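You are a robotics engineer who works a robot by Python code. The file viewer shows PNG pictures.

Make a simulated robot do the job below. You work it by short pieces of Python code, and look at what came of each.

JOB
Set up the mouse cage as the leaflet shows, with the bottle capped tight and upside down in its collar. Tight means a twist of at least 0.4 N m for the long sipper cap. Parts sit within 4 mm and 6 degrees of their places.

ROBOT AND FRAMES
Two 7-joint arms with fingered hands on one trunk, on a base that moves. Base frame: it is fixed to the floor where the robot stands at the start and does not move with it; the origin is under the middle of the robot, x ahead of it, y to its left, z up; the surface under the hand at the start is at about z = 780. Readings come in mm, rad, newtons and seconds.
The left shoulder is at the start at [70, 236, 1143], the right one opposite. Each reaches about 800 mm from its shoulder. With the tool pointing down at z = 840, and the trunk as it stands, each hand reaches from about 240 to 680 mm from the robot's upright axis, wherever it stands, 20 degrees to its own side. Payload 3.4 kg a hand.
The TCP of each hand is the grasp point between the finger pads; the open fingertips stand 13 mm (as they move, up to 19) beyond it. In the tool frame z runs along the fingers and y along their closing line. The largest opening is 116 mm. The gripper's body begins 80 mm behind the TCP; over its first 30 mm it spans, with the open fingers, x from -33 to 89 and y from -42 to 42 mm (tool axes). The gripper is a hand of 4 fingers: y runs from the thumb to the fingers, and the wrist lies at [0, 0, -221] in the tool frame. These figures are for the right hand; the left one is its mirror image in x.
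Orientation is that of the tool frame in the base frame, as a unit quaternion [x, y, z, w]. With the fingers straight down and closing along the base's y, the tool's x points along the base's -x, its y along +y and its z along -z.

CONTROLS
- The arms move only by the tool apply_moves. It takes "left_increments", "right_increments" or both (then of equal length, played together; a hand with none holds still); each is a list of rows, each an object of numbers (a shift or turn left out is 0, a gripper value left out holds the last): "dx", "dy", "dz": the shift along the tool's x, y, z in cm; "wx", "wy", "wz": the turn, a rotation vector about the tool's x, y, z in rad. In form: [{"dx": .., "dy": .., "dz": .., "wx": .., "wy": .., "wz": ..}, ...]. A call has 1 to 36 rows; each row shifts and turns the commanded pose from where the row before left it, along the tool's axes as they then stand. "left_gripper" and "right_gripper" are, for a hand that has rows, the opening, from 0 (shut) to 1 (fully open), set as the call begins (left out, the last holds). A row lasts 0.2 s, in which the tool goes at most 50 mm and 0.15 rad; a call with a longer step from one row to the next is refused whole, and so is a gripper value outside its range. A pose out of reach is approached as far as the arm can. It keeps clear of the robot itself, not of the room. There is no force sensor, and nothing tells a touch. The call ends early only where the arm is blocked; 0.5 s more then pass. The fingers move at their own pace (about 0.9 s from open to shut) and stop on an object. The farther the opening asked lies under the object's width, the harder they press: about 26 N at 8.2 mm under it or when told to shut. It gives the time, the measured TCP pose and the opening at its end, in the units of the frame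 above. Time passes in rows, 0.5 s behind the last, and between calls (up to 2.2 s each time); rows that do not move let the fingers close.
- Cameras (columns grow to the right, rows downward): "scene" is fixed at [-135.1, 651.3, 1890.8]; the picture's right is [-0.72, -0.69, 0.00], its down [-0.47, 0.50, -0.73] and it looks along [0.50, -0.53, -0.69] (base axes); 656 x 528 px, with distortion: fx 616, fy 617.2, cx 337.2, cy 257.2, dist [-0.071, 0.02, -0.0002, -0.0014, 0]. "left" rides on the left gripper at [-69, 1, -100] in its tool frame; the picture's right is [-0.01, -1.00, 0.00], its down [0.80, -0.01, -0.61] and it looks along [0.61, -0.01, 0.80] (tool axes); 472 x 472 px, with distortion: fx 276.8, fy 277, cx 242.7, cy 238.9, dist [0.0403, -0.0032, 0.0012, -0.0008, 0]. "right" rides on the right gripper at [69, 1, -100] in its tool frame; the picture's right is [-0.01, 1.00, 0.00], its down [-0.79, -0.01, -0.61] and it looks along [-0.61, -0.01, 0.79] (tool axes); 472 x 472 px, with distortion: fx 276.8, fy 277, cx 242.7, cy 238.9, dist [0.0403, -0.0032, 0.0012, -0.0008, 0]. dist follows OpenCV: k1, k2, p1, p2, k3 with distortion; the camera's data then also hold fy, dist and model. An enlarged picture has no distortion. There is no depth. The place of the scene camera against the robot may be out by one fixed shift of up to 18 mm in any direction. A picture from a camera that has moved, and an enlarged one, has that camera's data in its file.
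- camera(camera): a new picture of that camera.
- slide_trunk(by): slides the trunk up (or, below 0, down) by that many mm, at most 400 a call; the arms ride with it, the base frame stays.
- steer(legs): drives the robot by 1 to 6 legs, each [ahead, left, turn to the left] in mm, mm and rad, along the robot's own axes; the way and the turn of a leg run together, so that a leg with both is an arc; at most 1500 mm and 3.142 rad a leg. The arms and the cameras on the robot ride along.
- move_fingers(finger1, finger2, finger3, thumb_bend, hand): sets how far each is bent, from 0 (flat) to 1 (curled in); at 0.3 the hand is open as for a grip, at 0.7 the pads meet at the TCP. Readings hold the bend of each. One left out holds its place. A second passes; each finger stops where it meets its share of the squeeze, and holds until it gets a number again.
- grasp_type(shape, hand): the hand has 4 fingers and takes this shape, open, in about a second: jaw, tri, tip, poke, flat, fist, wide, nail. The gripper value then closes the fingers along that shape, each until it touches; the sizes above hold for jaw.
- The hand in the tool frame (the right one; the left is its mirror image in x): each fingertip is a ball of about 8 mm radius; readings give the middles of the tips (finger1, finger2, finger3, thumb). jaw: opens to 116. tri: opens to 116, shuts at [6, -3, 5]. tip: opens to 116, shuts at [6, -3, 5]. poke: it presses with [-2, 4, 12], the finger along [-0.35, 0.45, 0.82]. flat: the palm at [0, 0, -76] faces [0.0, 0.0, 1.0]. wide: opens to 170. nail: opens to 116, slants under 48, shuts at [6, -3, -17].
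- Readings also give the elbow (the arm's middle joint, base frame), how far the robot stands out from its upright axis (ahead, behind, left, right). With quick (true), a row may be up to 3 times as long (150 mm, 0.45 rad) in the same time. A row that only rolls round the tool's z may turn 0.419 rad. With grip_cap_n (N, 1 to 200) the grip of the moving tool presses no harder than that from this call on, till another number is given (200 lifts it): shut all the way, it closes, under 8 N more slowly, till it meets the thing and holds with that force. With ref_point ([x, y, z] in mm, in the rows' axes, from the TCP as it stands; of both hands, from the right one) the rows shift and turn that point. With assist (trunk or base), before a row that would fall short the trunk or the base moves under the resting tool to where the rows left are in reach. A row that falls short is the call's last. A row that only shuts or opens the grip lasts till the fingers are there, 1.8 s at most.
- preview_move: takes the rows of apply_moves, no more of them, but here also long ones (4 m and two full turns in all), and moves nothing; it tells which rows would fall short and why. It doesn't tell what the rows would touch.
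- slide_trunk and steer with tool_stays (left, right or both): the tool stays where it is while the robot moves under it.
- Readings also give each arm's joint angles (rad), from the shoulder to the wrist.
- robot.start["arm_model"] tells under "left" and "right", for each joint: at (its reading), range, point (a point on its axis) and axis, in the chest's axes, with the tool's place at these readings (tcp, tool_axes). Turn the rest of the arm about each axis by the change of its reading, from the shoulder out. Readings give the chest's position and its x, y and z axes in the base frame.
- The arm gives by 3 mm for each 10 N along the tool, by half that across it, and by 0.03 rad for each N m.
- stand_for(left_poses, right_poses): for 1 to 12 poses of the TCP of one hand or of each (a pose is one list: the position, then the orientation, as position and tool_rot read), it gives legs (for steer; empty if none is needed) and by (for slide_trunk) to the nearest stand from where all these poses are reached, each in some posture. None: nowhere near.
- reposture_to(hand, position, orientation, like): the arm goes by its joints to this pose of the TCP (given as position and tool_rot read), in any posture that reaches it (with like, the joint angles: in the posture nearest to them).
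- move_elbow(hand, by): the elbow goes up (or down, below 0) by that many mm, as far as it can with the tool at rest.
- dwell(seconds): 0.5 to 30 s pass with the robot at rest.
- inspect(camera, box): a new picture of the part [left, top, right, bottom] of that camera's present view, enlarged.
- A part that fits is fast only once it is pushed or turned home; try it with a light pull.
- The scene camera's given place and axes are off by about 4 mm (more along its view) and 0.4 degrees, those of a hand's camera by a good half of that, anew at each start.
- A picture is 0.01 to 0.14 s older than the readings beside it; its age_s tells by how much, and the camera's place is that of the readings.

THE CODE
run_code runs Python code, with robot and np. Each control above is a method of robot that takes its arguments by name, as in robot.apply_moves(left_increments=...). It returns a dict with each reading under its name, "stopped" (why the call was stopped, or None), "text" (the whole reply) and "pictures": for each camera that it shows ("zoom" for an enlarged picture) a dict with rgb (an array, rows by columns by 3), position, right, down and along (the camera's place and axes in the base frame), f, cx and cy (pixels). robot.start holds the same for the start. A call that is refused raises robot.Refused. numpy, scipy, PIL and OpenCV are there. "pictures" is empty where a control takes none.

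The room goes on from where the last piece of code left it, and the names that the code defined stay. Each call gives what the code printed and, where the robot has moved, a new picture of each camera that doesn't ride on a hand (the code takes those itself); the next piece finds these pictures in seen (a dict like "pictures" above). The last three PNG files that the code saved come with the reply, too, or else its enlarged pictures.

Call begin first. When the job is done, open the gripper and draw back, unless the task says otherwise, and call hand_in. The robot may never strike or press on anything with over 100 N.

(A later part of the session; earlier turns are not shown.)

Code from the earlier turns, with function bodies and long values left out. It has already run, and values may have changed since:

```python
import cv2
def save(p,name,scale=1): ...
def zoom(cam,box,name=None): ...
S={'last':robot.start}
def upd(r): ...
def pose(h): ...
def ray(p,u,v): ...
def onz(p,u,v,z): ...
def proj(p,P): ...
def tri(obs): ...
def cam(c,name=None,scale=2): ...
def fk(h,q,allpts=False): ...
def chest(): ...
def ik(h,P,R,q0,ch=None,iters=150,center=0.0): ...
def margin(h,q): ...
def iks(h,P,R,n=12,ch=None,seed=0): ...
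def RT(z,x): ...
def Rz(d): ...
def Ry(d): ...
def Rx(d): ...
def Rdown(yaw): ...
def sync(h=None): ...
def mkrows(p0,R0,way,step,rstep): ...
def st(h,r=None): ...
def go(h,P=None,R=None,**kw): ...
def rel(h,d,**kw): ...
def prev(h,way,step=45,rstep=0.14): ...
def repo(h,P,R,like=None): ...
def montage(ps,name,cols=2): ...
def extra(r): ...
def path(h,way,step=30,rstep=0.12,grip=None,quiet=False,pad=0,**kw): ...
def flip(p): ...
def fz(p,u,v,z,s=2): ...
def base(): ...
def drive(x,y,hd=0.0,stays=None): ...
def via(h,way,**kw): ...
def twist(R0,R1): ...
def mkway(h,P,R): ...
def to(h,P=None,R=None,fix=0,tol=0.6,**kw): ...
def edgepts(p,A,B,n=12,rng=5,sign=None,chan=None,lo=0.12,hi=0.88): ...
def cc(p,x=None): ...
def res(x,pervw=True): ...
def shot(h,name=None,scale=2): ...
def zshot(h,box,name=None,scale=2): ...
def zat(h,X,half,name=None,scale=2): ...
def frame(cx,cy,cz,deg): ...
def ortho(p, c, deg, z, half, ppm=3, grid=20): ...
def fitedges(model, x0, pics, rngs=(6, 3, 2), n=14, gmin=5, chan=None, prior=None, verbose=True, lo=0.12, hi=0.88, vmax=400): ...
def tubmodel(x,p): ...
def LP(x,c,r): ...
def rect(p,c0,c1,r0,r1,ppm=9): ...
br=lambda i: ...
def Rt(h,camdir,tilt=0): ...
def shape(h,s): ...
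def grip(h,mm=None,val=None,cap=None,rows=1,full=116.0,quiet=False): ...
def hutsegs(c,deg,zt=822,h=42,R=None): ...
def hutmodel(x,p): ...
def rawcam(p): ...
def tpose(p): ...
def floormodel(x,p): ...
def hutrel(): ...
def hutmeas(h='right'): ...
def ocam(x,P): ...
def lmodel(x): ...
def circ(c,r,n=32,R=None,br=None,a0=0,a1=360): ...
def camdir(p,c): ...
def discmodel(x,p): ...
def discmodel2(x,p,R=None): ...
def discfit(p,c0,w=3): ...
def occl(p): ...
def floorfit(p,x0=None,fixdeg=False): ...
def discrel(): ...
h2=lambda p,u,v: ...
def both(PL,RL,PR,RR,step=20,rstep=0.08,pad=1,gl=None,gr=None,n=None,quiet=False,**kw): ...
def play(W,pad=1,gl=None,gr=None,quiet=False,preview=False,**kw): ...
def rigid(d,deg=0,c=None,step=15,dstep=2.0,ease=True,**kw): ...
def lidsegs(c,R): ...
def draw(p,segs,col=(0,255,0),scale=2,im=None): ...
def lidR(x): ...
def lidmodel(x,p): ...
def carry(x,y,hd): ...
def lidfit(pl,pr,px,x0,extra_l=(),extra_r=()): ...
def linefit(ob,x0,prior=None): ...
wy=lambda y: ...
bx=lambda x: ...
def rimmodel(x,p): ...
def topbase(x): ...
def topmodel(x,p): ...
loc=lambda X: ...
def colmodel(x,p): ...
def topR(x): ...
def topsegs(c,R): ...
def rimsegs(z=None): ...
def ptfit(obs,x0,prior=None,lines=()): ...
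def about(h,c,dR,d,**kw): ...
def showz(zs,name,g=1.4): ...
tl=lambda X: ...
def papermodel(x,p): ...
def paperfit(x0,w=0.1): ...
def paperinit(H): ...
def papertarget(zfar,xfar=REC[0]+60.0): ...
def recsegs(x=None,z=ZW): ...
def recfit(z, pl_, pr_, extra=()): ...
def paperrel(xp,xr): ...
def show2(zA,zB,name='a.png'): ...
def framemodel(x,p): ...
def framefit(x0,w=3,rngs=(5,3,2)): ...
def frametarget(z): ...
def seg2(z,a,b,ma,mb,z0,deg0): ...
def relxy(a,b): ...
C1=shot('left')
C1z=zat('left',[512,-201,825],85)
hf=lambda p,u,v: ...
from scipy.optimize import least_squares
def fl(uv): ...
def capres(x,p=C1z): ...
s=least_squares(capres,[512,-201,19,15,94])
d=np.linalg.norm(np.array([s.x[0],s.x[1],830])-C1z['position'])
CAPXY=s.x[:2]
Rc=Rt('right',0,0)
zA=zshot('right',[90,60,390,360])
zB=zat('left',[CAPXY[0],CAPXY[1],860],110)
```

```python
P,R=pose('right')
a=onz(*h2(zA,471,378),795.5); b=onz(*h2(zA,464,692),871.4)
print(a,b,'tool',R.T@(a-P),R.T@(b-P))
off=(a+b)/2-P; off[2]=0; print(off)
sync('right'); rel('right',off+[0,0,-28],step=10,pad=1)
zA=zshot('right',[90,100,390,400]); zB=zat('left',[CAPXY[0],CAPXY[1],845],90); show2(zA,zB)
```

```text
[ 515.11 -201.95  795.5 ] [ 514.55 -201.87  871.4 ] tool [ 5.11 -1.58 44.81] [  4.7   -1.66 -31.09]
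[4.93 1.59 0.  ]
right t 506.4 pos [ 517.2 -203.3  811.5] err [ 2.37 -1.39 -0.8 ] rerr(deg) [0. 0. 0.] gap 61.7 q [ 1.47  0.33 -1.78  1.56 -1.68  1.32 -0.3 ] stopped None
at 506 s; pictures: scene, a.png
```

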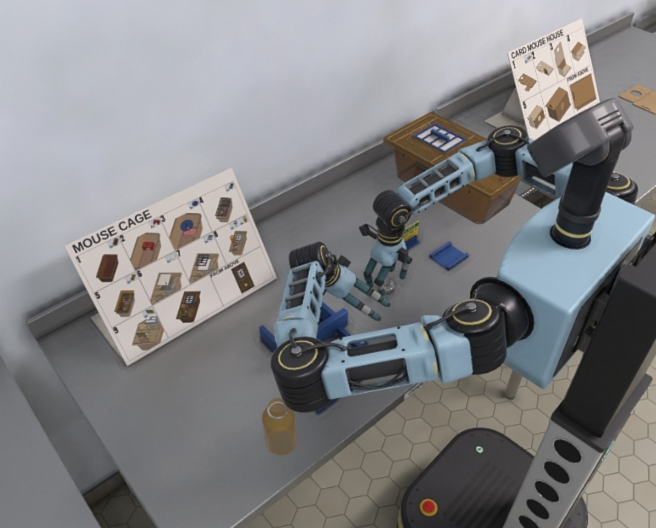

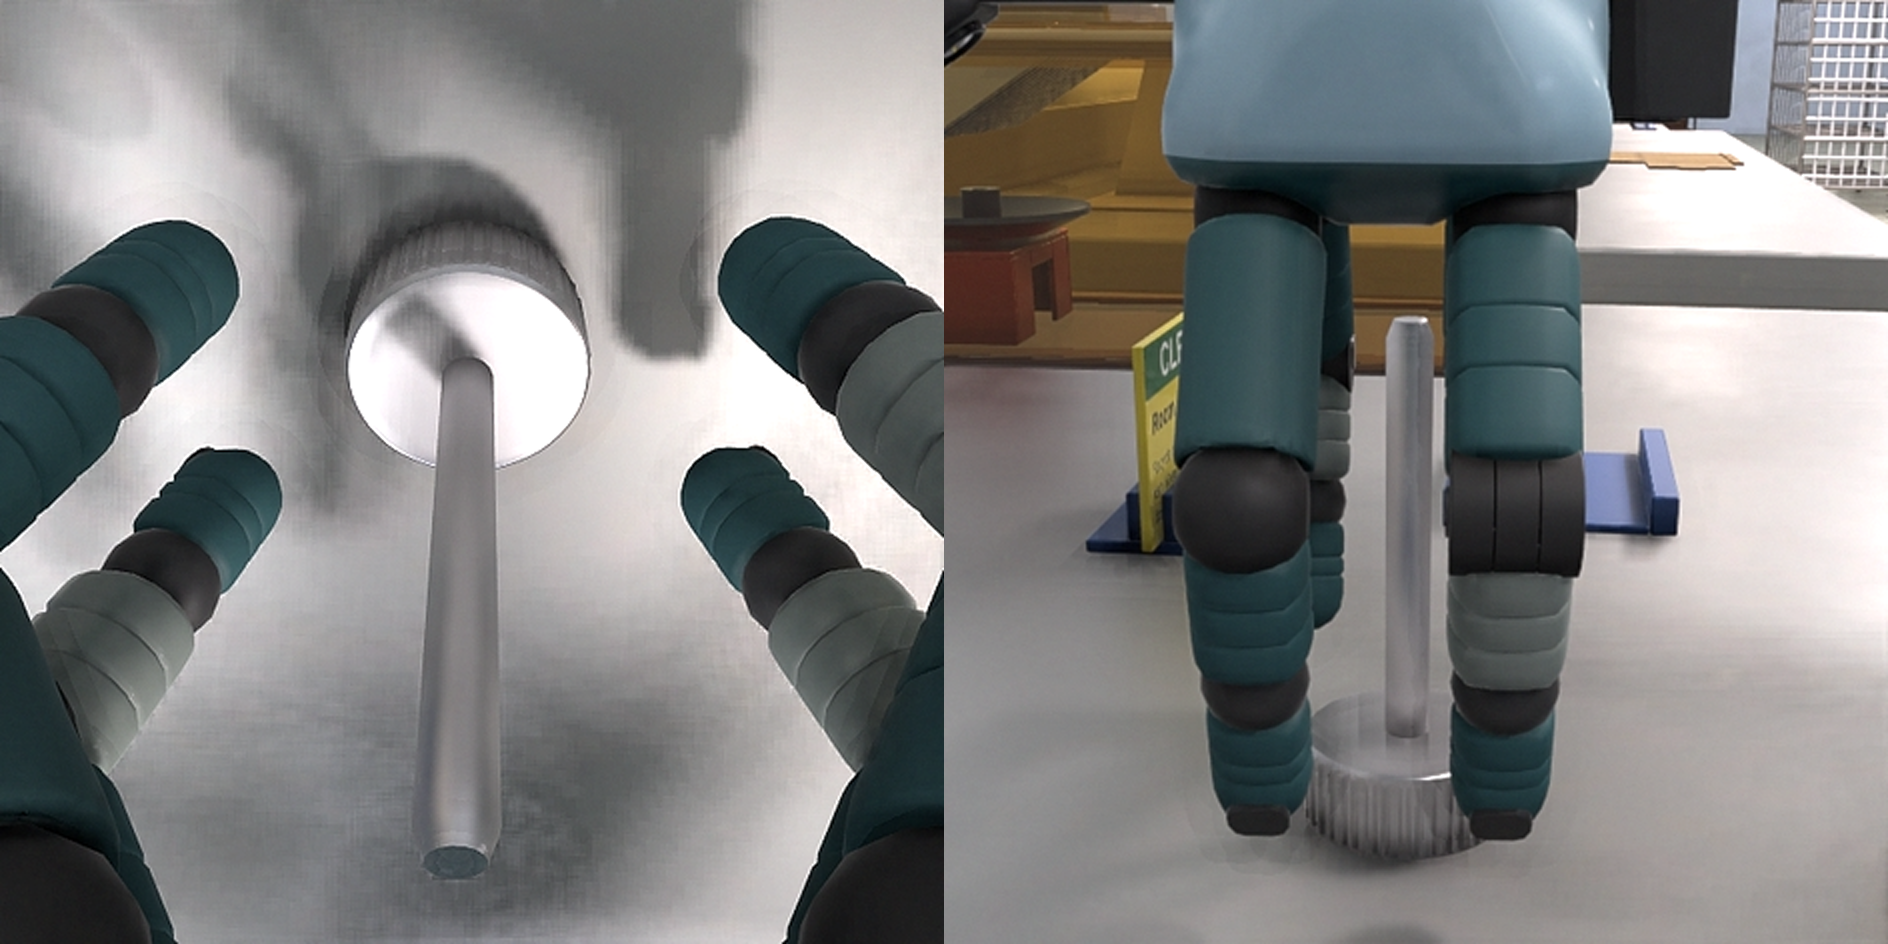

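```python
P,R=pose('right')
a=onz(*h2(zA,469,369),795.5); b=onz(*h2(zA,455,861),871.4)
print('tool',R.T@(a-P),R.T@(b-P))
def ony(p,u,v,y):
    o,d=ray(p,u,v); return o+d*(y-o[1])/d[1]
def onx(p,u,v,x):
    o,d=ray(p,u,v); return o+d*(x-o[0])/d[0]
print('tube',ony(*hf(zB,1407-944,730),-203),ony(*hf(zB,1410-944,320),-203))
print('nails near',ony(*hf(zB,1258-944,822),-203+44),ony(*hf(zB,1501-944,825),-203+44))
print('palm',ony(*hf(zB,1382-944,224),-203))
print(zB['position'],pose('left')[0])
# fingertip balls in own camera
for t in S['last']['right_fingertips']: print(t,(proj(zA,P+R@np.array(t))[0]+0.25)*2)
```

```text
tool [-3.14 -2.75 15.99] [ -3.36  -3.05 -59.91]
tube [ 513.38 -203.    795.55] [ 513.41 -203.    871.12]
nails near [ 535.51 -159.    801.35] [ 498.31 -159.    801.46]
palm [ 518.12 -203.    886.92]
[510.15  38.87 914.8 ] [512.2 -72.6 871.8]
[18.7, 39.0, 4.4] [794.62 271.7 ]
[-18.7, 39.4, 5.3] [744.49 491.05]
[-19.7, -39.6, 4.8] [230.45 500.3 ]
[18.8, -38.9, 4.9] [182.2  272.66]
at 506 s; pictures: none, as the robot has not moved
```

```python
rel('right',[-3.0,2.0,-12],step=5,pad=1)
zA=zshot('right',[90,120,390,420]); zB=zat('left',[CAPXY[0],CAPXY[1],835],80); show2(zA,zB)
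```

```text
right t 507.4 pos [ 514.  -201.8  799.6] err [ 2.17 -1.89 -0.7 ] rerr(deg) [ 0.    0.   -0.11] gap 61.7 q [ 1.45  0.31 -1.8   1.55 -1.69  1.31 -0.3 ] stopped None
at 507 s; pictures: scene, a.png
```

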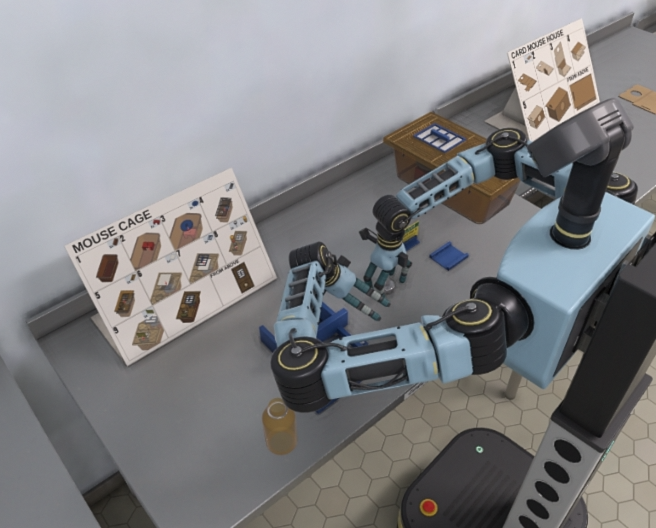

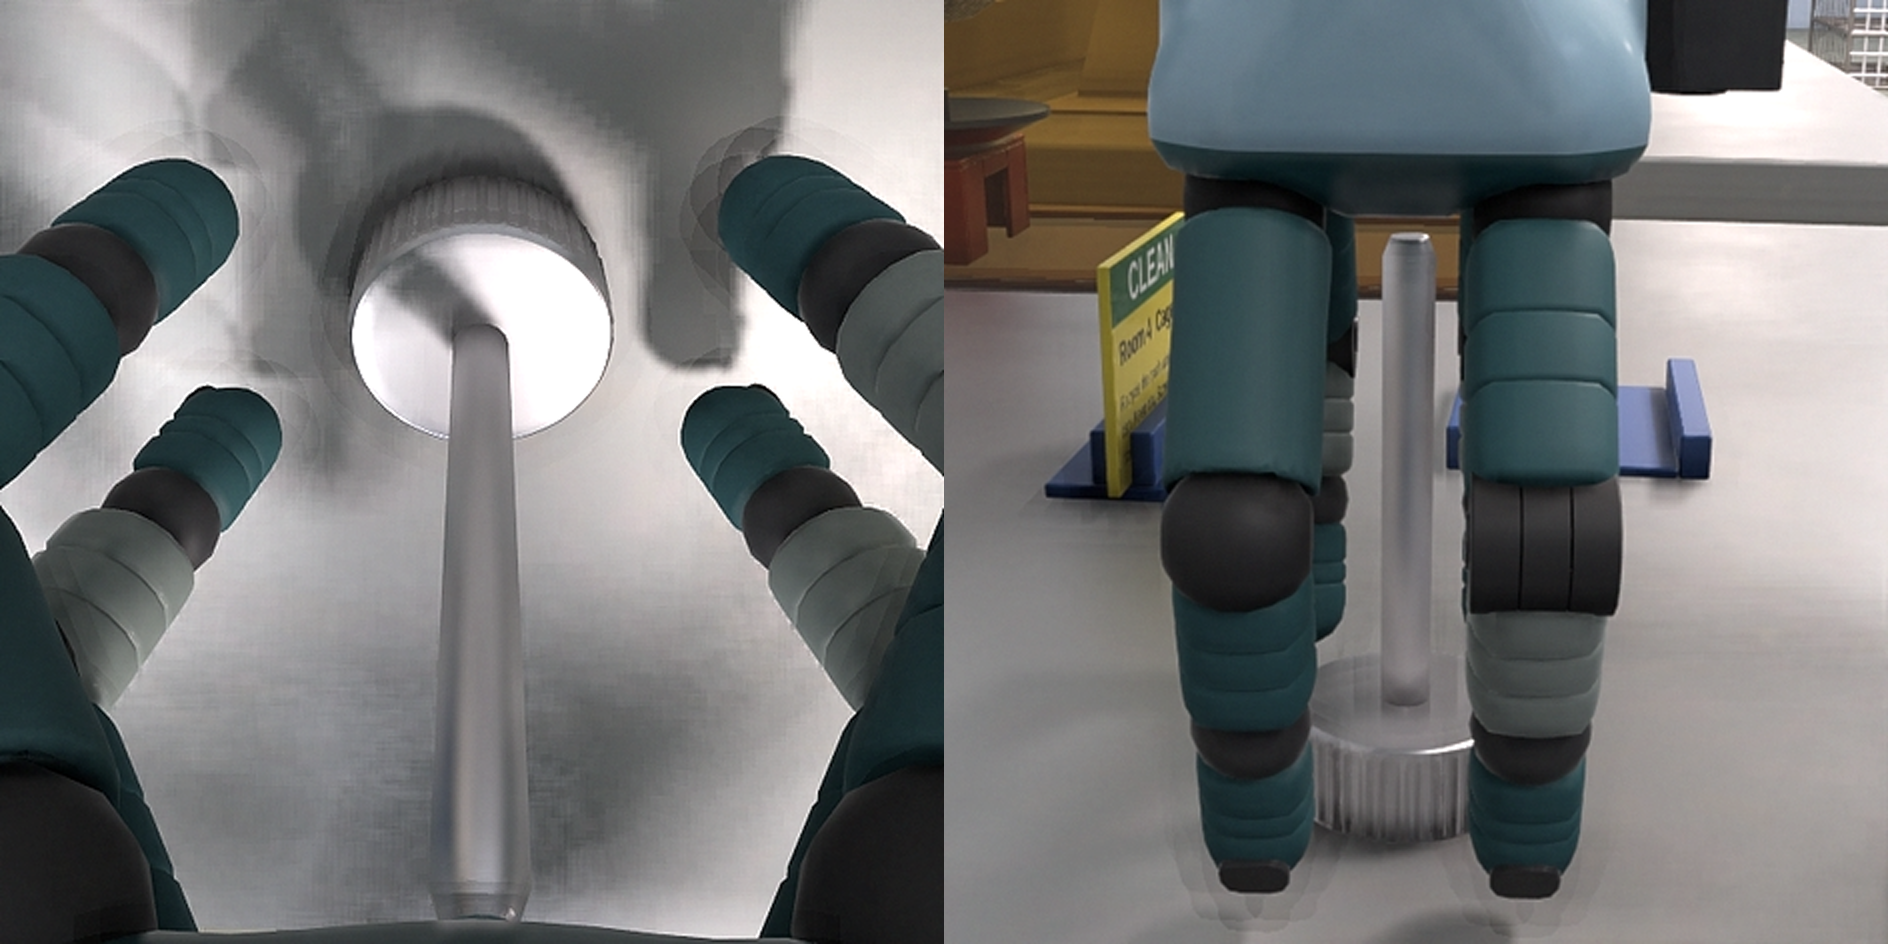

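```python
print('nails',ony(*hf(zB,1254-944,877),-203+44),ony(*hf(zB,1524-944,882),-203+44),'tube',ony(*hf(zB,1407-944,697),-203))
rel('right',[-0.7,0,-3.3],step=2,pad=1)
grip('right',0,cap=12,rows=5)
zA=zshot('right',[90,120,390,420]); zB=zat('left',[CAPXY[0],CAPXY[1],835],80); show2(zA,zB)
```

```text
nails [ 533.68 -159.    789.54] [ 496.31 -159.    789.41] tube [ 513.24 -203.    795.69]
right t 508.2 pos [ 512.4 -200.8  797.1] err [ 1.27 -0.89  0.1 ] rerr(deg) [0. 0. 0.] gap 61.7 q [ 1.44  0.31 -1.8   1.55 -1.7   1.3  -0.29] stopped None
right gap 16.9 bend [0.65, 0.66, 0.66, 0.64] tips [[19.4, 16.1, 3.4], [-18.6, 14.7, 3.7], [-19.0, -14.2, 4.0], [18.4, -14.1, 4.2]] pos [512.5, -200.7, 797.0] {} None
at 511 s; pictures: scene, a.png
```

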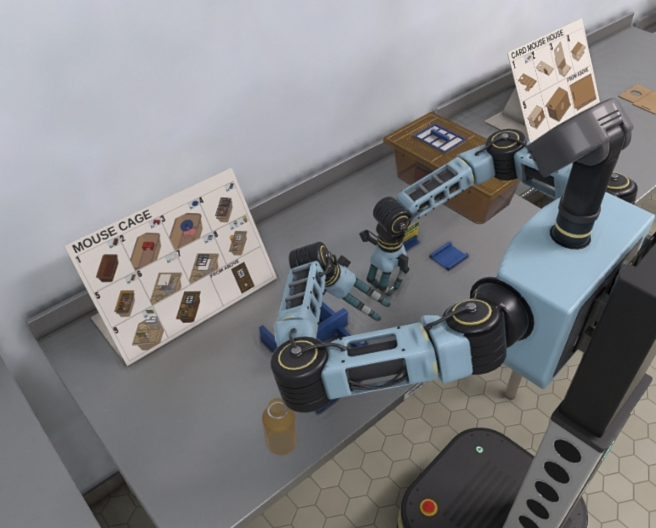

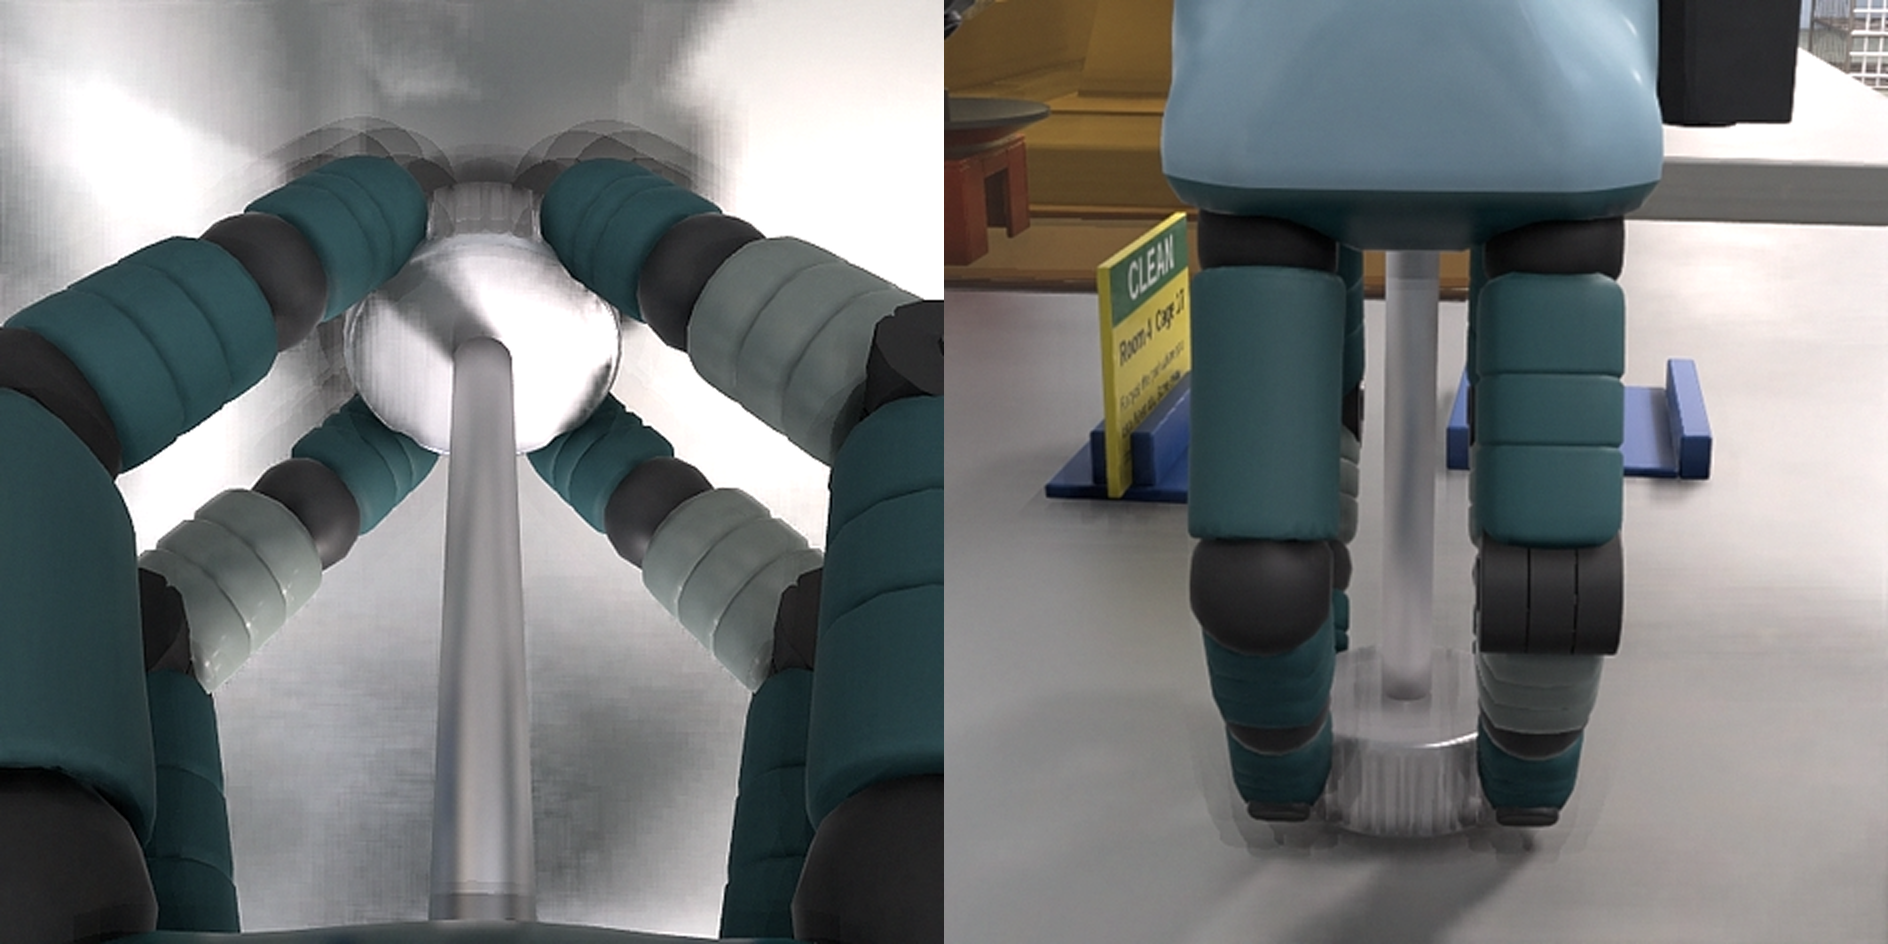

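```python
grip('right',0,cap=200,rows=5)
zA0=zshot('right',[90,120,390,420]); zB0=zat('left',[CAPXY[0],CAPXY[1],835],80); show2(zA0,zB0,'b.png')
```

```text
right gap 16.5 bend [0.66, 0.67, 0.67, 0.65] tips [[19.8, 14.4, 4.2], [-18.9, 13.4, 2.1], [-19.5, -13.4, 3.1], [19.6, -11.5, 2.3]] pos [512.5, -200.7, 797.0] {} None
at 512 s; pictures: scene, b.png
```

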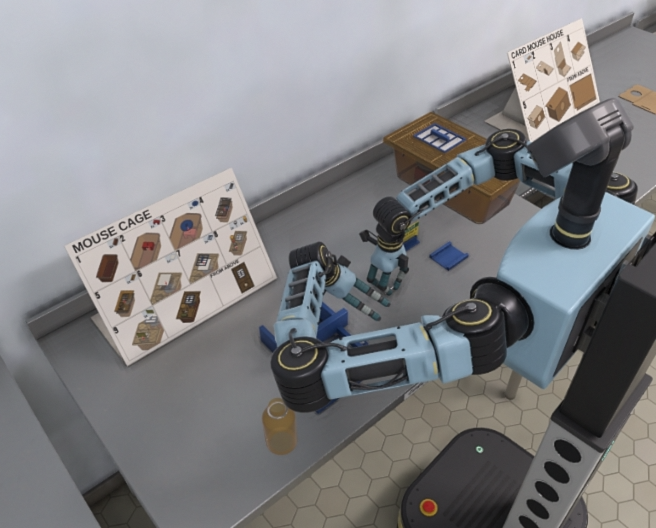

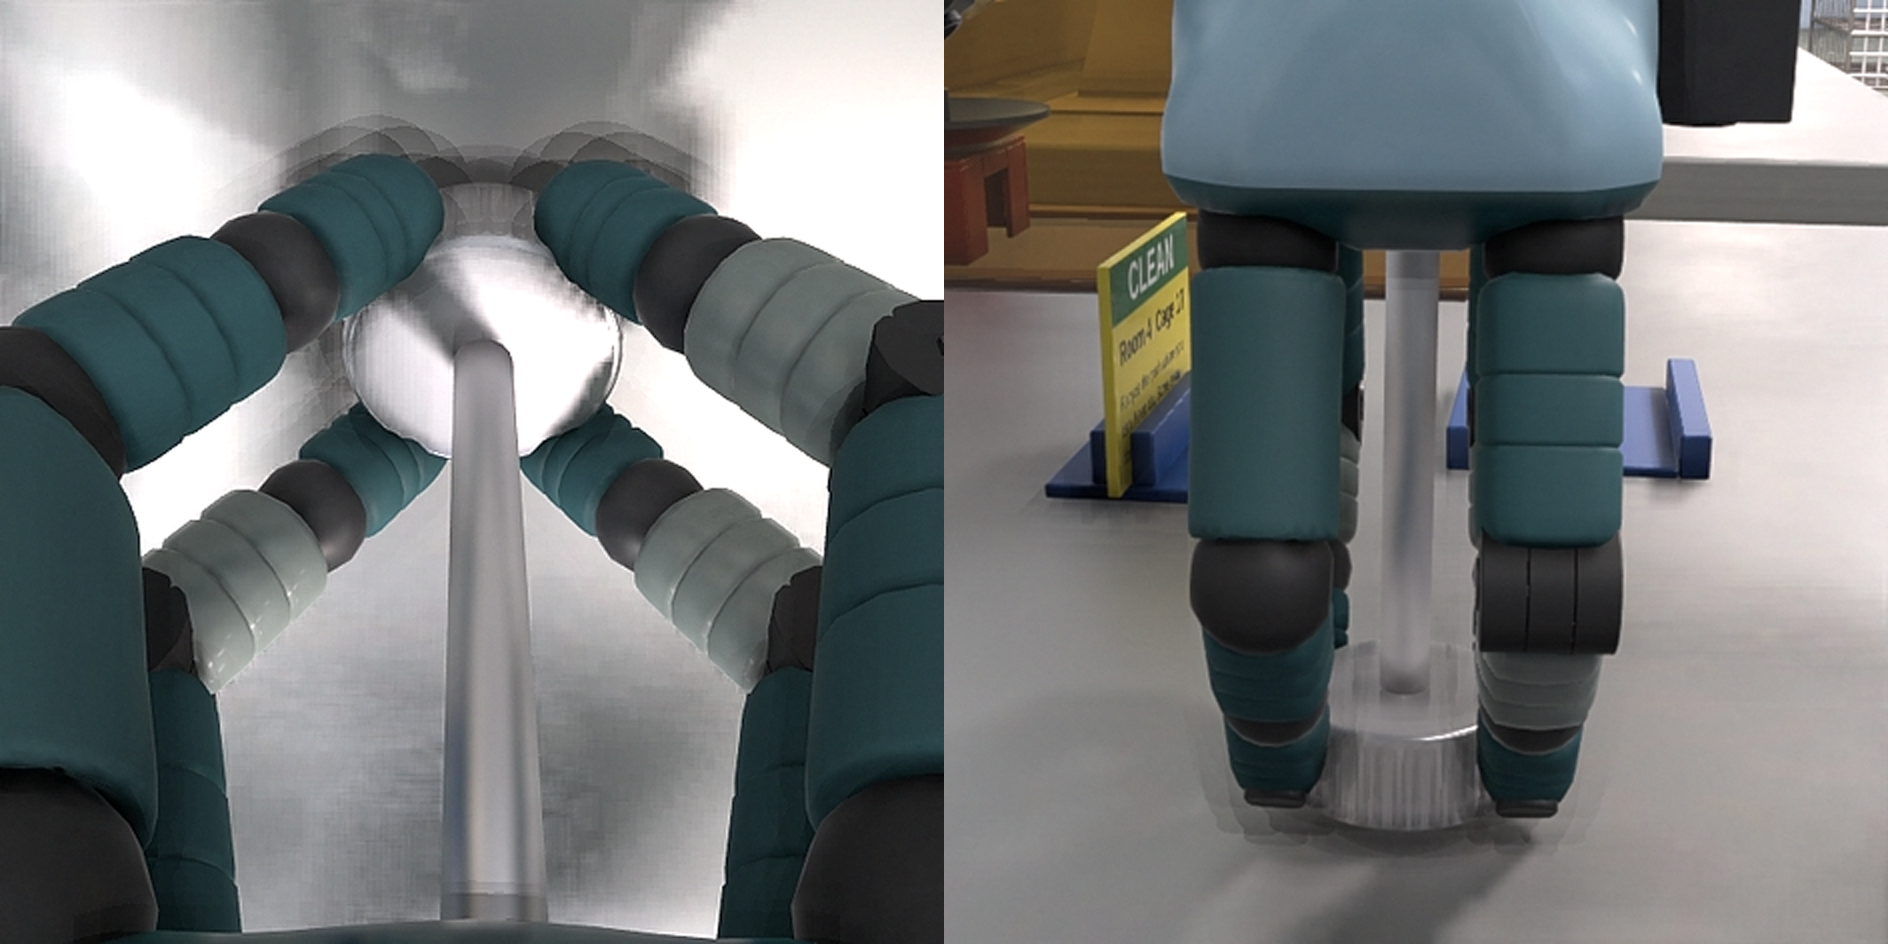

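```python
grip('right',34,cap=14,rows=3)
grip('right',0,cap=14,rows=5)
rel('right',[0,0,16],step=8)
rel('right',[0,0,95],step=25,pad=2)
print(S['last']['right_fingertips'])
P,R=pose('right')
zA=zshot('right',[90,120,390,420]); zB=zat('left',P+[0,0,25],80); show2(zA,zB)
```

```text
right gap 35.9 bend [0.58, 0.58, 0.58, 0.58] tips [[19.8, 24.5, 3.1], [-18.5, 24.8, 4.7], [-19.3, -25.4, 3.9], [18.5, -25.4, 4.1]] pos [512.5, -200.7, 797.2] {} None
right gap 17.4 bend [0.66, 0.66, 0.66, 0.65] tips [[19.7, 14.4, 3.5], [-19.2, 14.0, 3.8], [-19.3, -13.9, 2.9], [19.6, -13.8, 3.5]] pos [512.5, -200.7, 797.0] {} None
right t 516.0 pos [ 511.8 -199.3  812. ] err [ 0.67  0.61 -1.  ] rerr(deg) [0.34 0.23 0.34] gap 17.5 q [ 1.46  0.32 -1.78  1.57 -1.67  1.32 -0.3 ] stopped None
right t 517.3 pos [ 513.2 -202.6  905.7] err [ 2.07 -2.69 -2.3 ] rerr(deg) [0.46 0.34 0.46] gap 17.5 q [ 1.62  0.37 -1.67  1.65 -1.53  1.48 -0.29] stopped None
[[19.2, 15.0, 3.0], [-19.8, 14.1, 2.9], [-19.3, -13.9, 2.9], [20.0, -12.5, 2.6]]
at 517 s; pictures: scene, a.png
```

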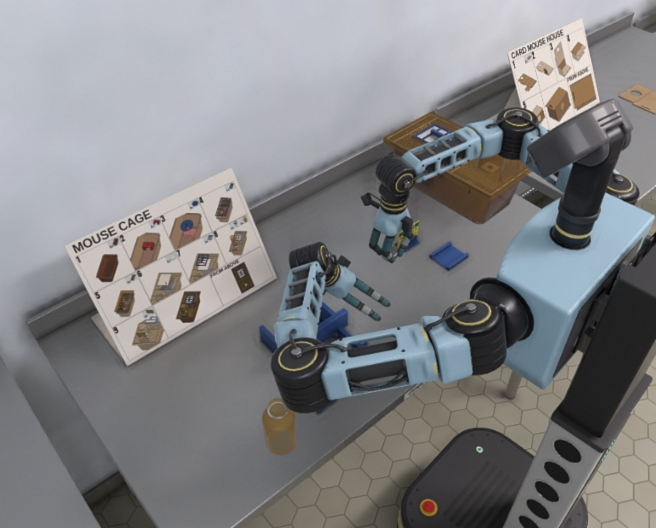

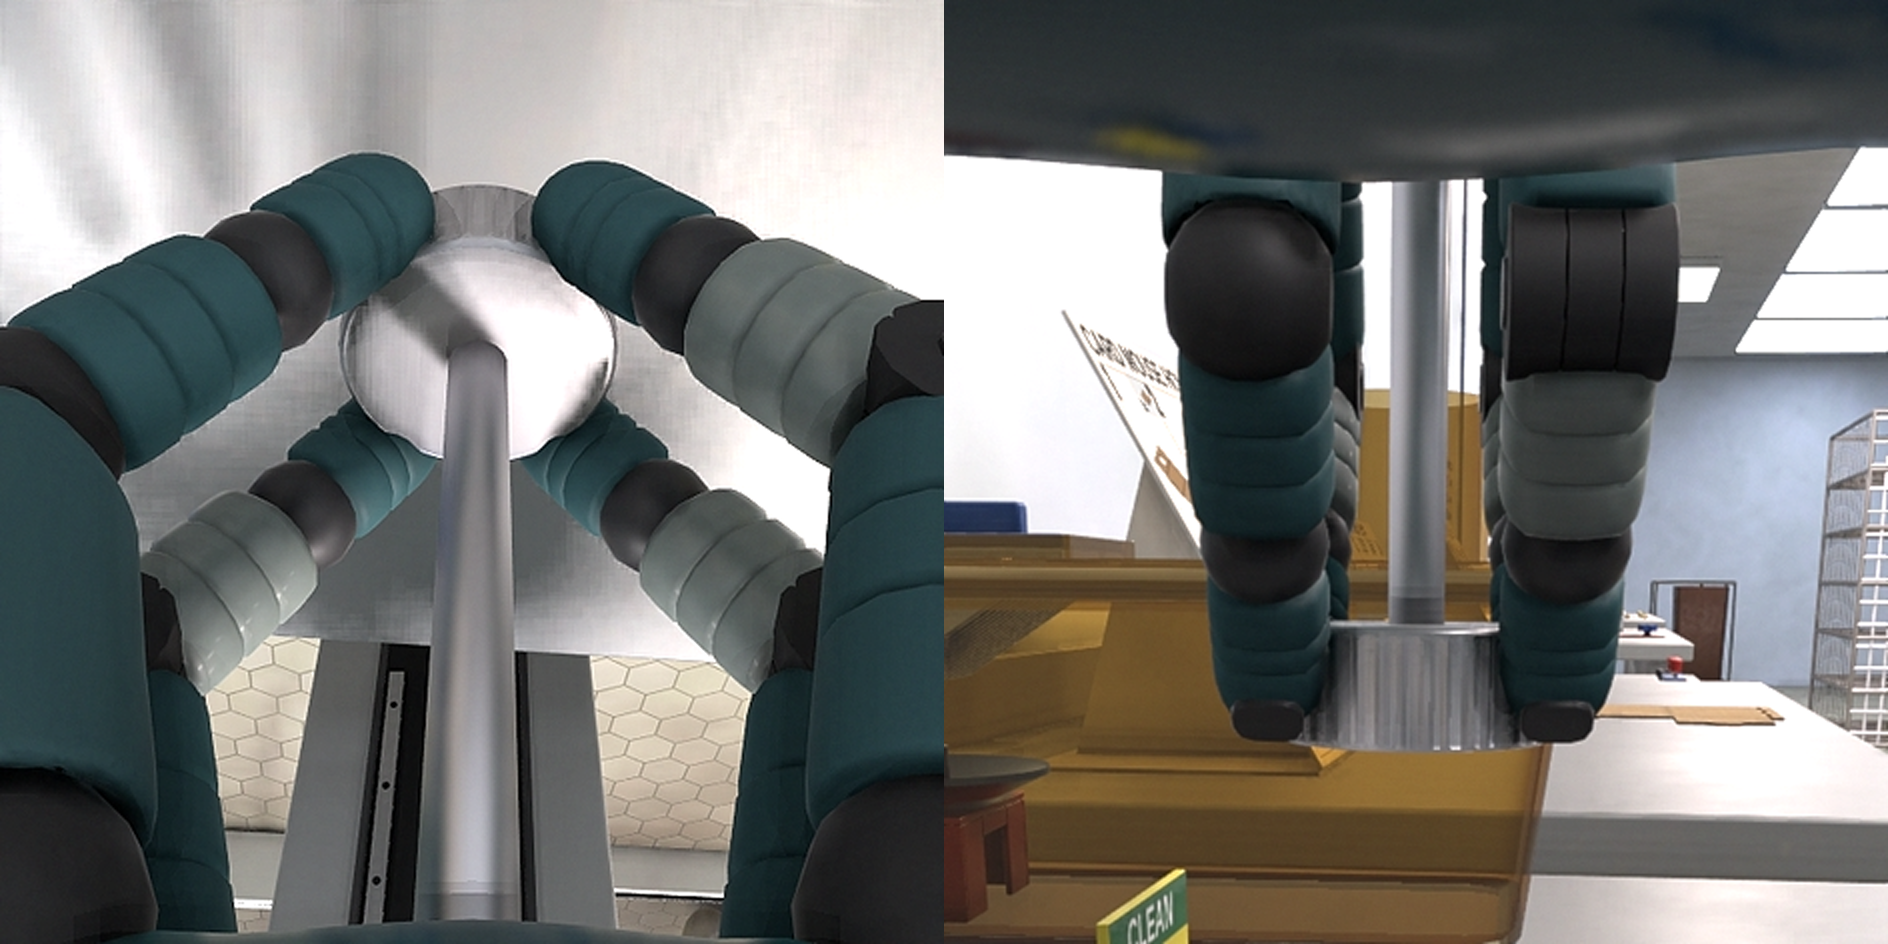

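```python
to('right',[480,-270,1000],step=35)
to('left',[480,-20,1040],step=40)
drive(-40,200,0)
print(S['last']['right_fingertips'], S['last']['trunk travel left (down, up)'], S['last']['chest position'])
BOT=np.array([390.6,269.6])
for az in (-20,-35,-50,-65):
  for tl_ in (5,10):
    R=Rt('left',az,90-tl_)
    print(az,tl_,R[:,2],-R[:,0],[(o[0].round(2),round(o[1],2),o[2].round()) for o in iks('left',[*BOT,842],R,n=6)])
```

```text
right t 519.5 pos [ 476.4 -267.5 1001.9] err [-3.6  2.5  1.9] rerr(deg) [-0.    0.11  0.  ] gap 16.9 q [ 1.8   0.63 -1.56  1.9  -1.34  1.64 -0.29] stopped None
left t 521.1 pos [ 481.   -20.8 1042.2] err [ 1.  -0.8  2.2] rerr(deg) [-0.08 -0.03  0.18] gap 170.0 q [ 1.53  1.2  -1.26  2.01 -1.07  1.36  0.84] stopped None
base [-35.1 198.4  -0. ] stopped None {} out [525.0, 263.0, 551.0, 431.0]
left [ 381.3  358.7 1041.9]
right [ 378.7  110.9 1000.5]
[[19.2, 15.0, 3.0], [-19.1, 13.5, 2.8], [-19.3, -13.9, 2.9], [19.2, -12.8, 4.0]] [-651.0, 289.0] [-35.8, 201.5, 1144.5]
-20 5 [ 0.94 -0.34 -0.09] [ 0.08 -0.03  1.  ] [(array([-0.61,  0.04, -0.33,  2.12, -2.41,  0.06, -2.47]), 0.4, array([-103.,  439.,  905.])), (array([ 0.24,  0.83, -1.3 ,  2.12,  1.97,  0.93,  0.18]), 0.4, array([ 88., 622., 946.])), (array([ 0.7 ,  0.84, -1.79,  2.12, -1.05, -1.18, -2.81]), 0.19, array([159., 623., 984.]))]
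-20 10 [ 0.93 -0.34 -0.17] [ 0.16 -0.06  0.98] [(array([-0.66, -0.1 , -0.28,  2.18, -2.56,  0.24, -2.42]), 0.3, array([-112.,  403.,  912.])), (array([ 0.27,  0.85, -1.31,  2.18,  2.15,  0.94,  0.06]), 0.34, array([ 94., 626., 952.])), (array([ 0.91,  0.82, -1.97,  2.18, -0.87, -1.25, -2.82]), 0.18, array([ 188.,  621., 1009.]))]
-35 5 [ 0.82 -0.57 -0.09] [ 0.07 -0.05  1.  ] [(array([-0.42,  0.5 , -0.42,  2.1 , -2.19,  0.03, -2.29]), 0.41, array([-44., 558., 908.])), (array([-0.38,  0.56, -0.48,  2.1 , -1.1 , -0.04,  2.94]), 0.06, array([-33., 573., 913.])), (array([ 0.37,  0.99, -1.36,  2.1 ,  1.83,  0.65,  0.45]), 0.41, array([101., 653., 985.])), (array([-0.5 ,  0.29, -0.29,  2.1 ,  1.41, -0.23,  0.25]), 0.41, array([-71., 509., 899.])), (array([ 0.46,  1.  , -1.46,  2.1 , -1.29, -0.69, -2.67]), 0.33, array([111., 654., 991.]))]
-35 10 [ 0.81 -0.56 -0.17] [ 0.14 -0.1   0.98] [(array([-0.48,  0.35, -0.32,  2.17, -2.33,  0.26, -2.25]), 0.35, array([-64., 524., 901.])), (array([ 0.45,  1.02, -1.41,  2.17,  2.06,  0.64,  0.29]), 0.35, array([109., 657., 996.])), (array([-0.51,  0.24, -0.26,  2.17,  0.96, -0.34,  0.67]), 0.35, array([-75., 497., 897.])), (array([ 0.82,  1.02, -1.81,  2.17, -1.06, -0.79, -2.72]), 0.28, array([ 150.,  657., 1024.]))]
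-50 5 [ 0.64 -0.76 -0.09] [ 0.06 -0.07  1.  ] [(array([ 0.26,  1.04, -1.12,  2.02, -2.01, -0.31, -1.98]), 0.49, array([ 85., 661., 991.])), (array([-0.41,  0.24, -0.13,  2.02,  1.59, -0.66,  0.12]), 0.49, array([-49., 500., 888.]))]
-50 10 [ 0.63 -0.75 -0.17] [ 0.11 -0.13  0.98] [(array([ 0.05,  0.98, -0.84,  2.08, -1.98, -0.08, -2.07]), 0.43, array([ 59., 655., 976.])), (array([-0.28,  0.68, -0.41,  2.08, -1.55,  0.28, -2.73]), 0.27, array([ -3., 601., 924.])), (array([-0.4 ,  0.3 , -0.15,  2.08,  1.4 , -0.64,  0.34]), 0.43, array([-44., 514., 891.]))]
-65 5 [ 0.42 -0.9  -0.09] [ 0.04 -0.08  1.  ] [(array([ 1.03,  1.06, -1.9 ,  1.87, -2.29, -0.55, -1.47]), 0.57, array([ 163.,  663., 1055.])), (array([ 0.96,  1.07, -1.81,  1.87,  0.78,  0.53,  1.72]), 0.64, array([ 156.,  665., 1048.])), (array([-0.25,  0.25, -0.06,  1.87,  1.67, -1.01,  0.09]), 0.64, array([ -5., 504., 879.]))]
-65 10 [ 0.42 -0.89 -0.17] [ 0.07 -0.16  0.98] [(array([ 1.1 ,  1.08, -1.94,  1.93, -2.27, -0.43, -1.46]), 0.58, array([ 163.,  668., 1066.])), (array([-0.23,  0.39, -0.15,  1.93, -1.51,  0.89, -2.92]), 0.08, array([  2., 539., 890.])), (array([ 1.05,  1.09, -1.88,  1.93,  0.82,  0.42,  1.72]), 0.58, array([ 159.,  669., 1062.])), (array([-0.24,  0.29, -0.08,  1.93,  1.56, -0.99,  0.22]), 0.58, array([ -3., 514., 882.]))]
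at 524 s; pictures: scene
```

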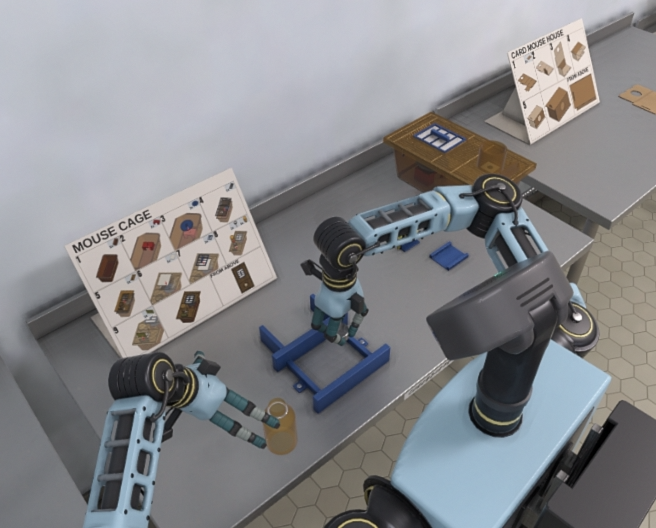

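```python
z=zoom('scene',[120,245,270,365]); save(z,'a.png',2)
for az in (-75,-85,-95):
    R=Rt('left',az,82)
    print(az,[(o[0].round(2),round(o[1],2),o[2].round()) for o in iks('left',[*BOT,842],R,n=8)])
for cd in (0,-90,90,180):
    print(cd,[(o[0].round(2),round(o[1],2)) for o in iks('right',[*BOT,925],Rt('right',cd,0),n=1)])
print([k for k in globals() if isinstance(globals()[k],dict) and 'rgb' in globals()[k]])
```

```text
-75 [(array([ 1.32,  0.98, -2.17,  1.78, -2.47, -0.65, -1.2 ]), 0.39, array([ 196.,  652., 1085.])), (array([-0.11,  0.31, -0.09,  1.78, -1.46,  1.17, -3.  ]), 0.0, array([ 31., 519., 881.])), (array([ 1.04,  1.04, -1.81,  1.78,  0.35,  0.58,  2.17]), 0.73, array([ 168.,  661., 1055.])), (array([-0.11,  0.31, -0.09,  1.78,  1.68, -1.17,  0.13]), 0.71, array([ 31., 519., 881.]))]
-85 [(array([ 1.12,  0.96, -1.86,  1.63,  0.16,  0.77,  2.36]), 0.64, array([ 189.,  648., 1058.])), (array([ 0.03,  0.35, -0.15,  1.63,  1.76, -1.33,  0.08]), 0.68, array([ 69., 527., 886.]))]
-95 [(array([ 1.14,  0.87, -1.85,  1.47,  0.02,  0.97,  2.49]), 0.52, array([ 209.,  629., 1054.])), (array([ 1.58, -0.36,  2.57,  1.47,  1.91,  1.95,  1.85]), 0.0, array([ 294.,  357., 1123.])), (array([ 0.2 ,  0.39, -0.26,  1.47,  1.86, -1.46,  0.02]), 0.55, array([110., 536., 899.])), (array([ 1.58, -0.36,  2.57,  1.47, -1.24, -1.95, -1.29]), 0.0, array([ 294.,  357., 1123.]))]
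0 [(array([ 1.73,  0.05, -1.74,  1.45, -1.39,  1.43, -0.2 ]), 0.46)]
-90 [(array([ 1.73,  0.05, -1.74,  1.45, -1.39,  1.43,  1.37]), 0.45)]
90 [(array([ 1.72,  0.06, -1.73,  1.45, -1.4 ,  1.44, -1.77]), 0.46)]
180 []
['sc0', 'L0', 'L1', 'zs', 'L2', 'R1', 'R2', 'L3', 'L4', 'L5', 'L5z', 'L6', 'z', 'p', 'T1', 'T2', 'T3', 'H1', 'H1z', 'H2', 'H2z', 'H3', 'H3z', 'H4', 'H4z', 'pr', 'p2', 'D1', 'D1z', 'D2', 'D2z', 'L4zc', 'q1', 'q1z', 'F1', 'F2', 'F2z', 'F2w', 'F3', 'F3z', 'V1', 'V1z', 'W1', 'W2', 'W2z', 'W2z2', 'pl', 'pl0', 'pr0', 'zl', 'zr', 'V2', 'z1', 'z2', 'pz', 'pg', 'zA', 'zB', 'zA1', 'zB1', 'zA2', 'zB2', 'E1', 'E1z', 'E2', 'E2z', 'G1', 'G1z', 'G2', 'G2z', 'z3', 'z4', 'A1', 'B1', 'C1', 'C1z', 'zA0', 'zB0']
at 524 s; pictures: a.png
```

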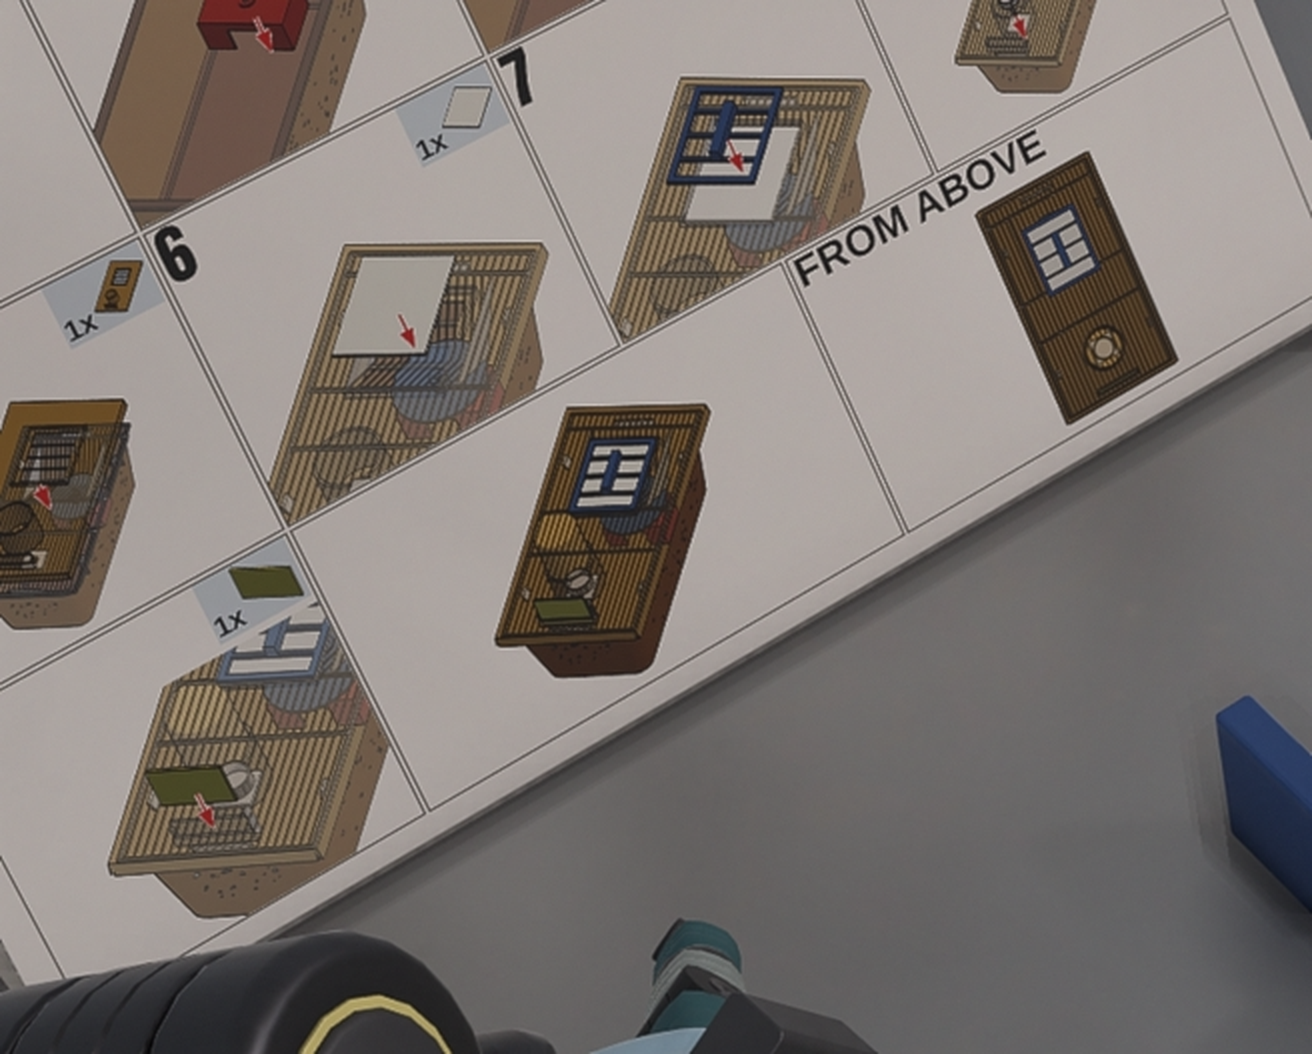

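```python
shape('left','jaw')
RL=Rt('left',-80,82); dL=RL[:,2]
Ppre=np.array([*BOT,842])-dL*110
repo('left',[Ppre[0],Ppre[1]+20,1020],RL,like=[1.4,1.2,-1.6,1.8,0.3,0.8,2.3])
```

```text
left t 528.5 pos [ 371.7  397.  1020.6] err [0.02 0.13 0.6 ] rerr(deg) [-0.17 -0.02 -0.11] gap 114.5 q [ 1.15  1.58 -1.45  2.01 -0.1   0.94  2.9 ] stopped None
at 528 s; pictures: scene
```

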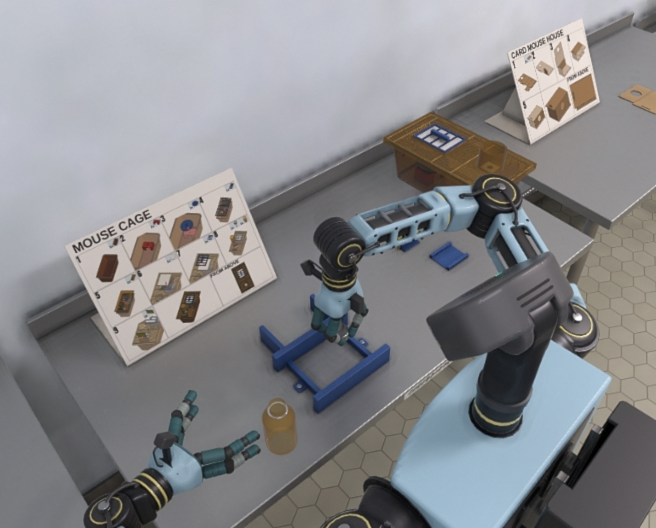

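```python
to('left',[Ppre[0],Ppre[1],930],RL,step=30)
N1=shot('left'); N1z=zat('left',[*BOT,895],60)
to('left',[Ppre[0],Ppre[1],870],RL,step=30)
N2=shot('left'); N2z=zat('left',[*BOT,895],60)
montage([cv2.resize(flip(z),None,fx=2,fy=2,interpolation=cv2.INTER_CUBIC) for z in (N1,N1z,N2,N2z)],'a.png')
```

```text
left t 530.8 pos [370.9 376.4 928.8] err [-0.78 -0.47 -1.2 ] rerr(deg) [ 0.24 -0.07  0.29] gap 114.5 q [ 0.99  1.44 -1.54  1.91 -0.04  0.87  2.62] stopped None
left t 531.8 pos [372.3 376.8 870.3] err [ 0.62 -0.07  0.3 ] rerr(deg) [-0.19  0.23 -0.32] gap 114.5 q [ 0.89  1.31 -1.57  1.74  0.    0.92  2.48] stopped None
at 532 s; pictures: scene, a.png
```

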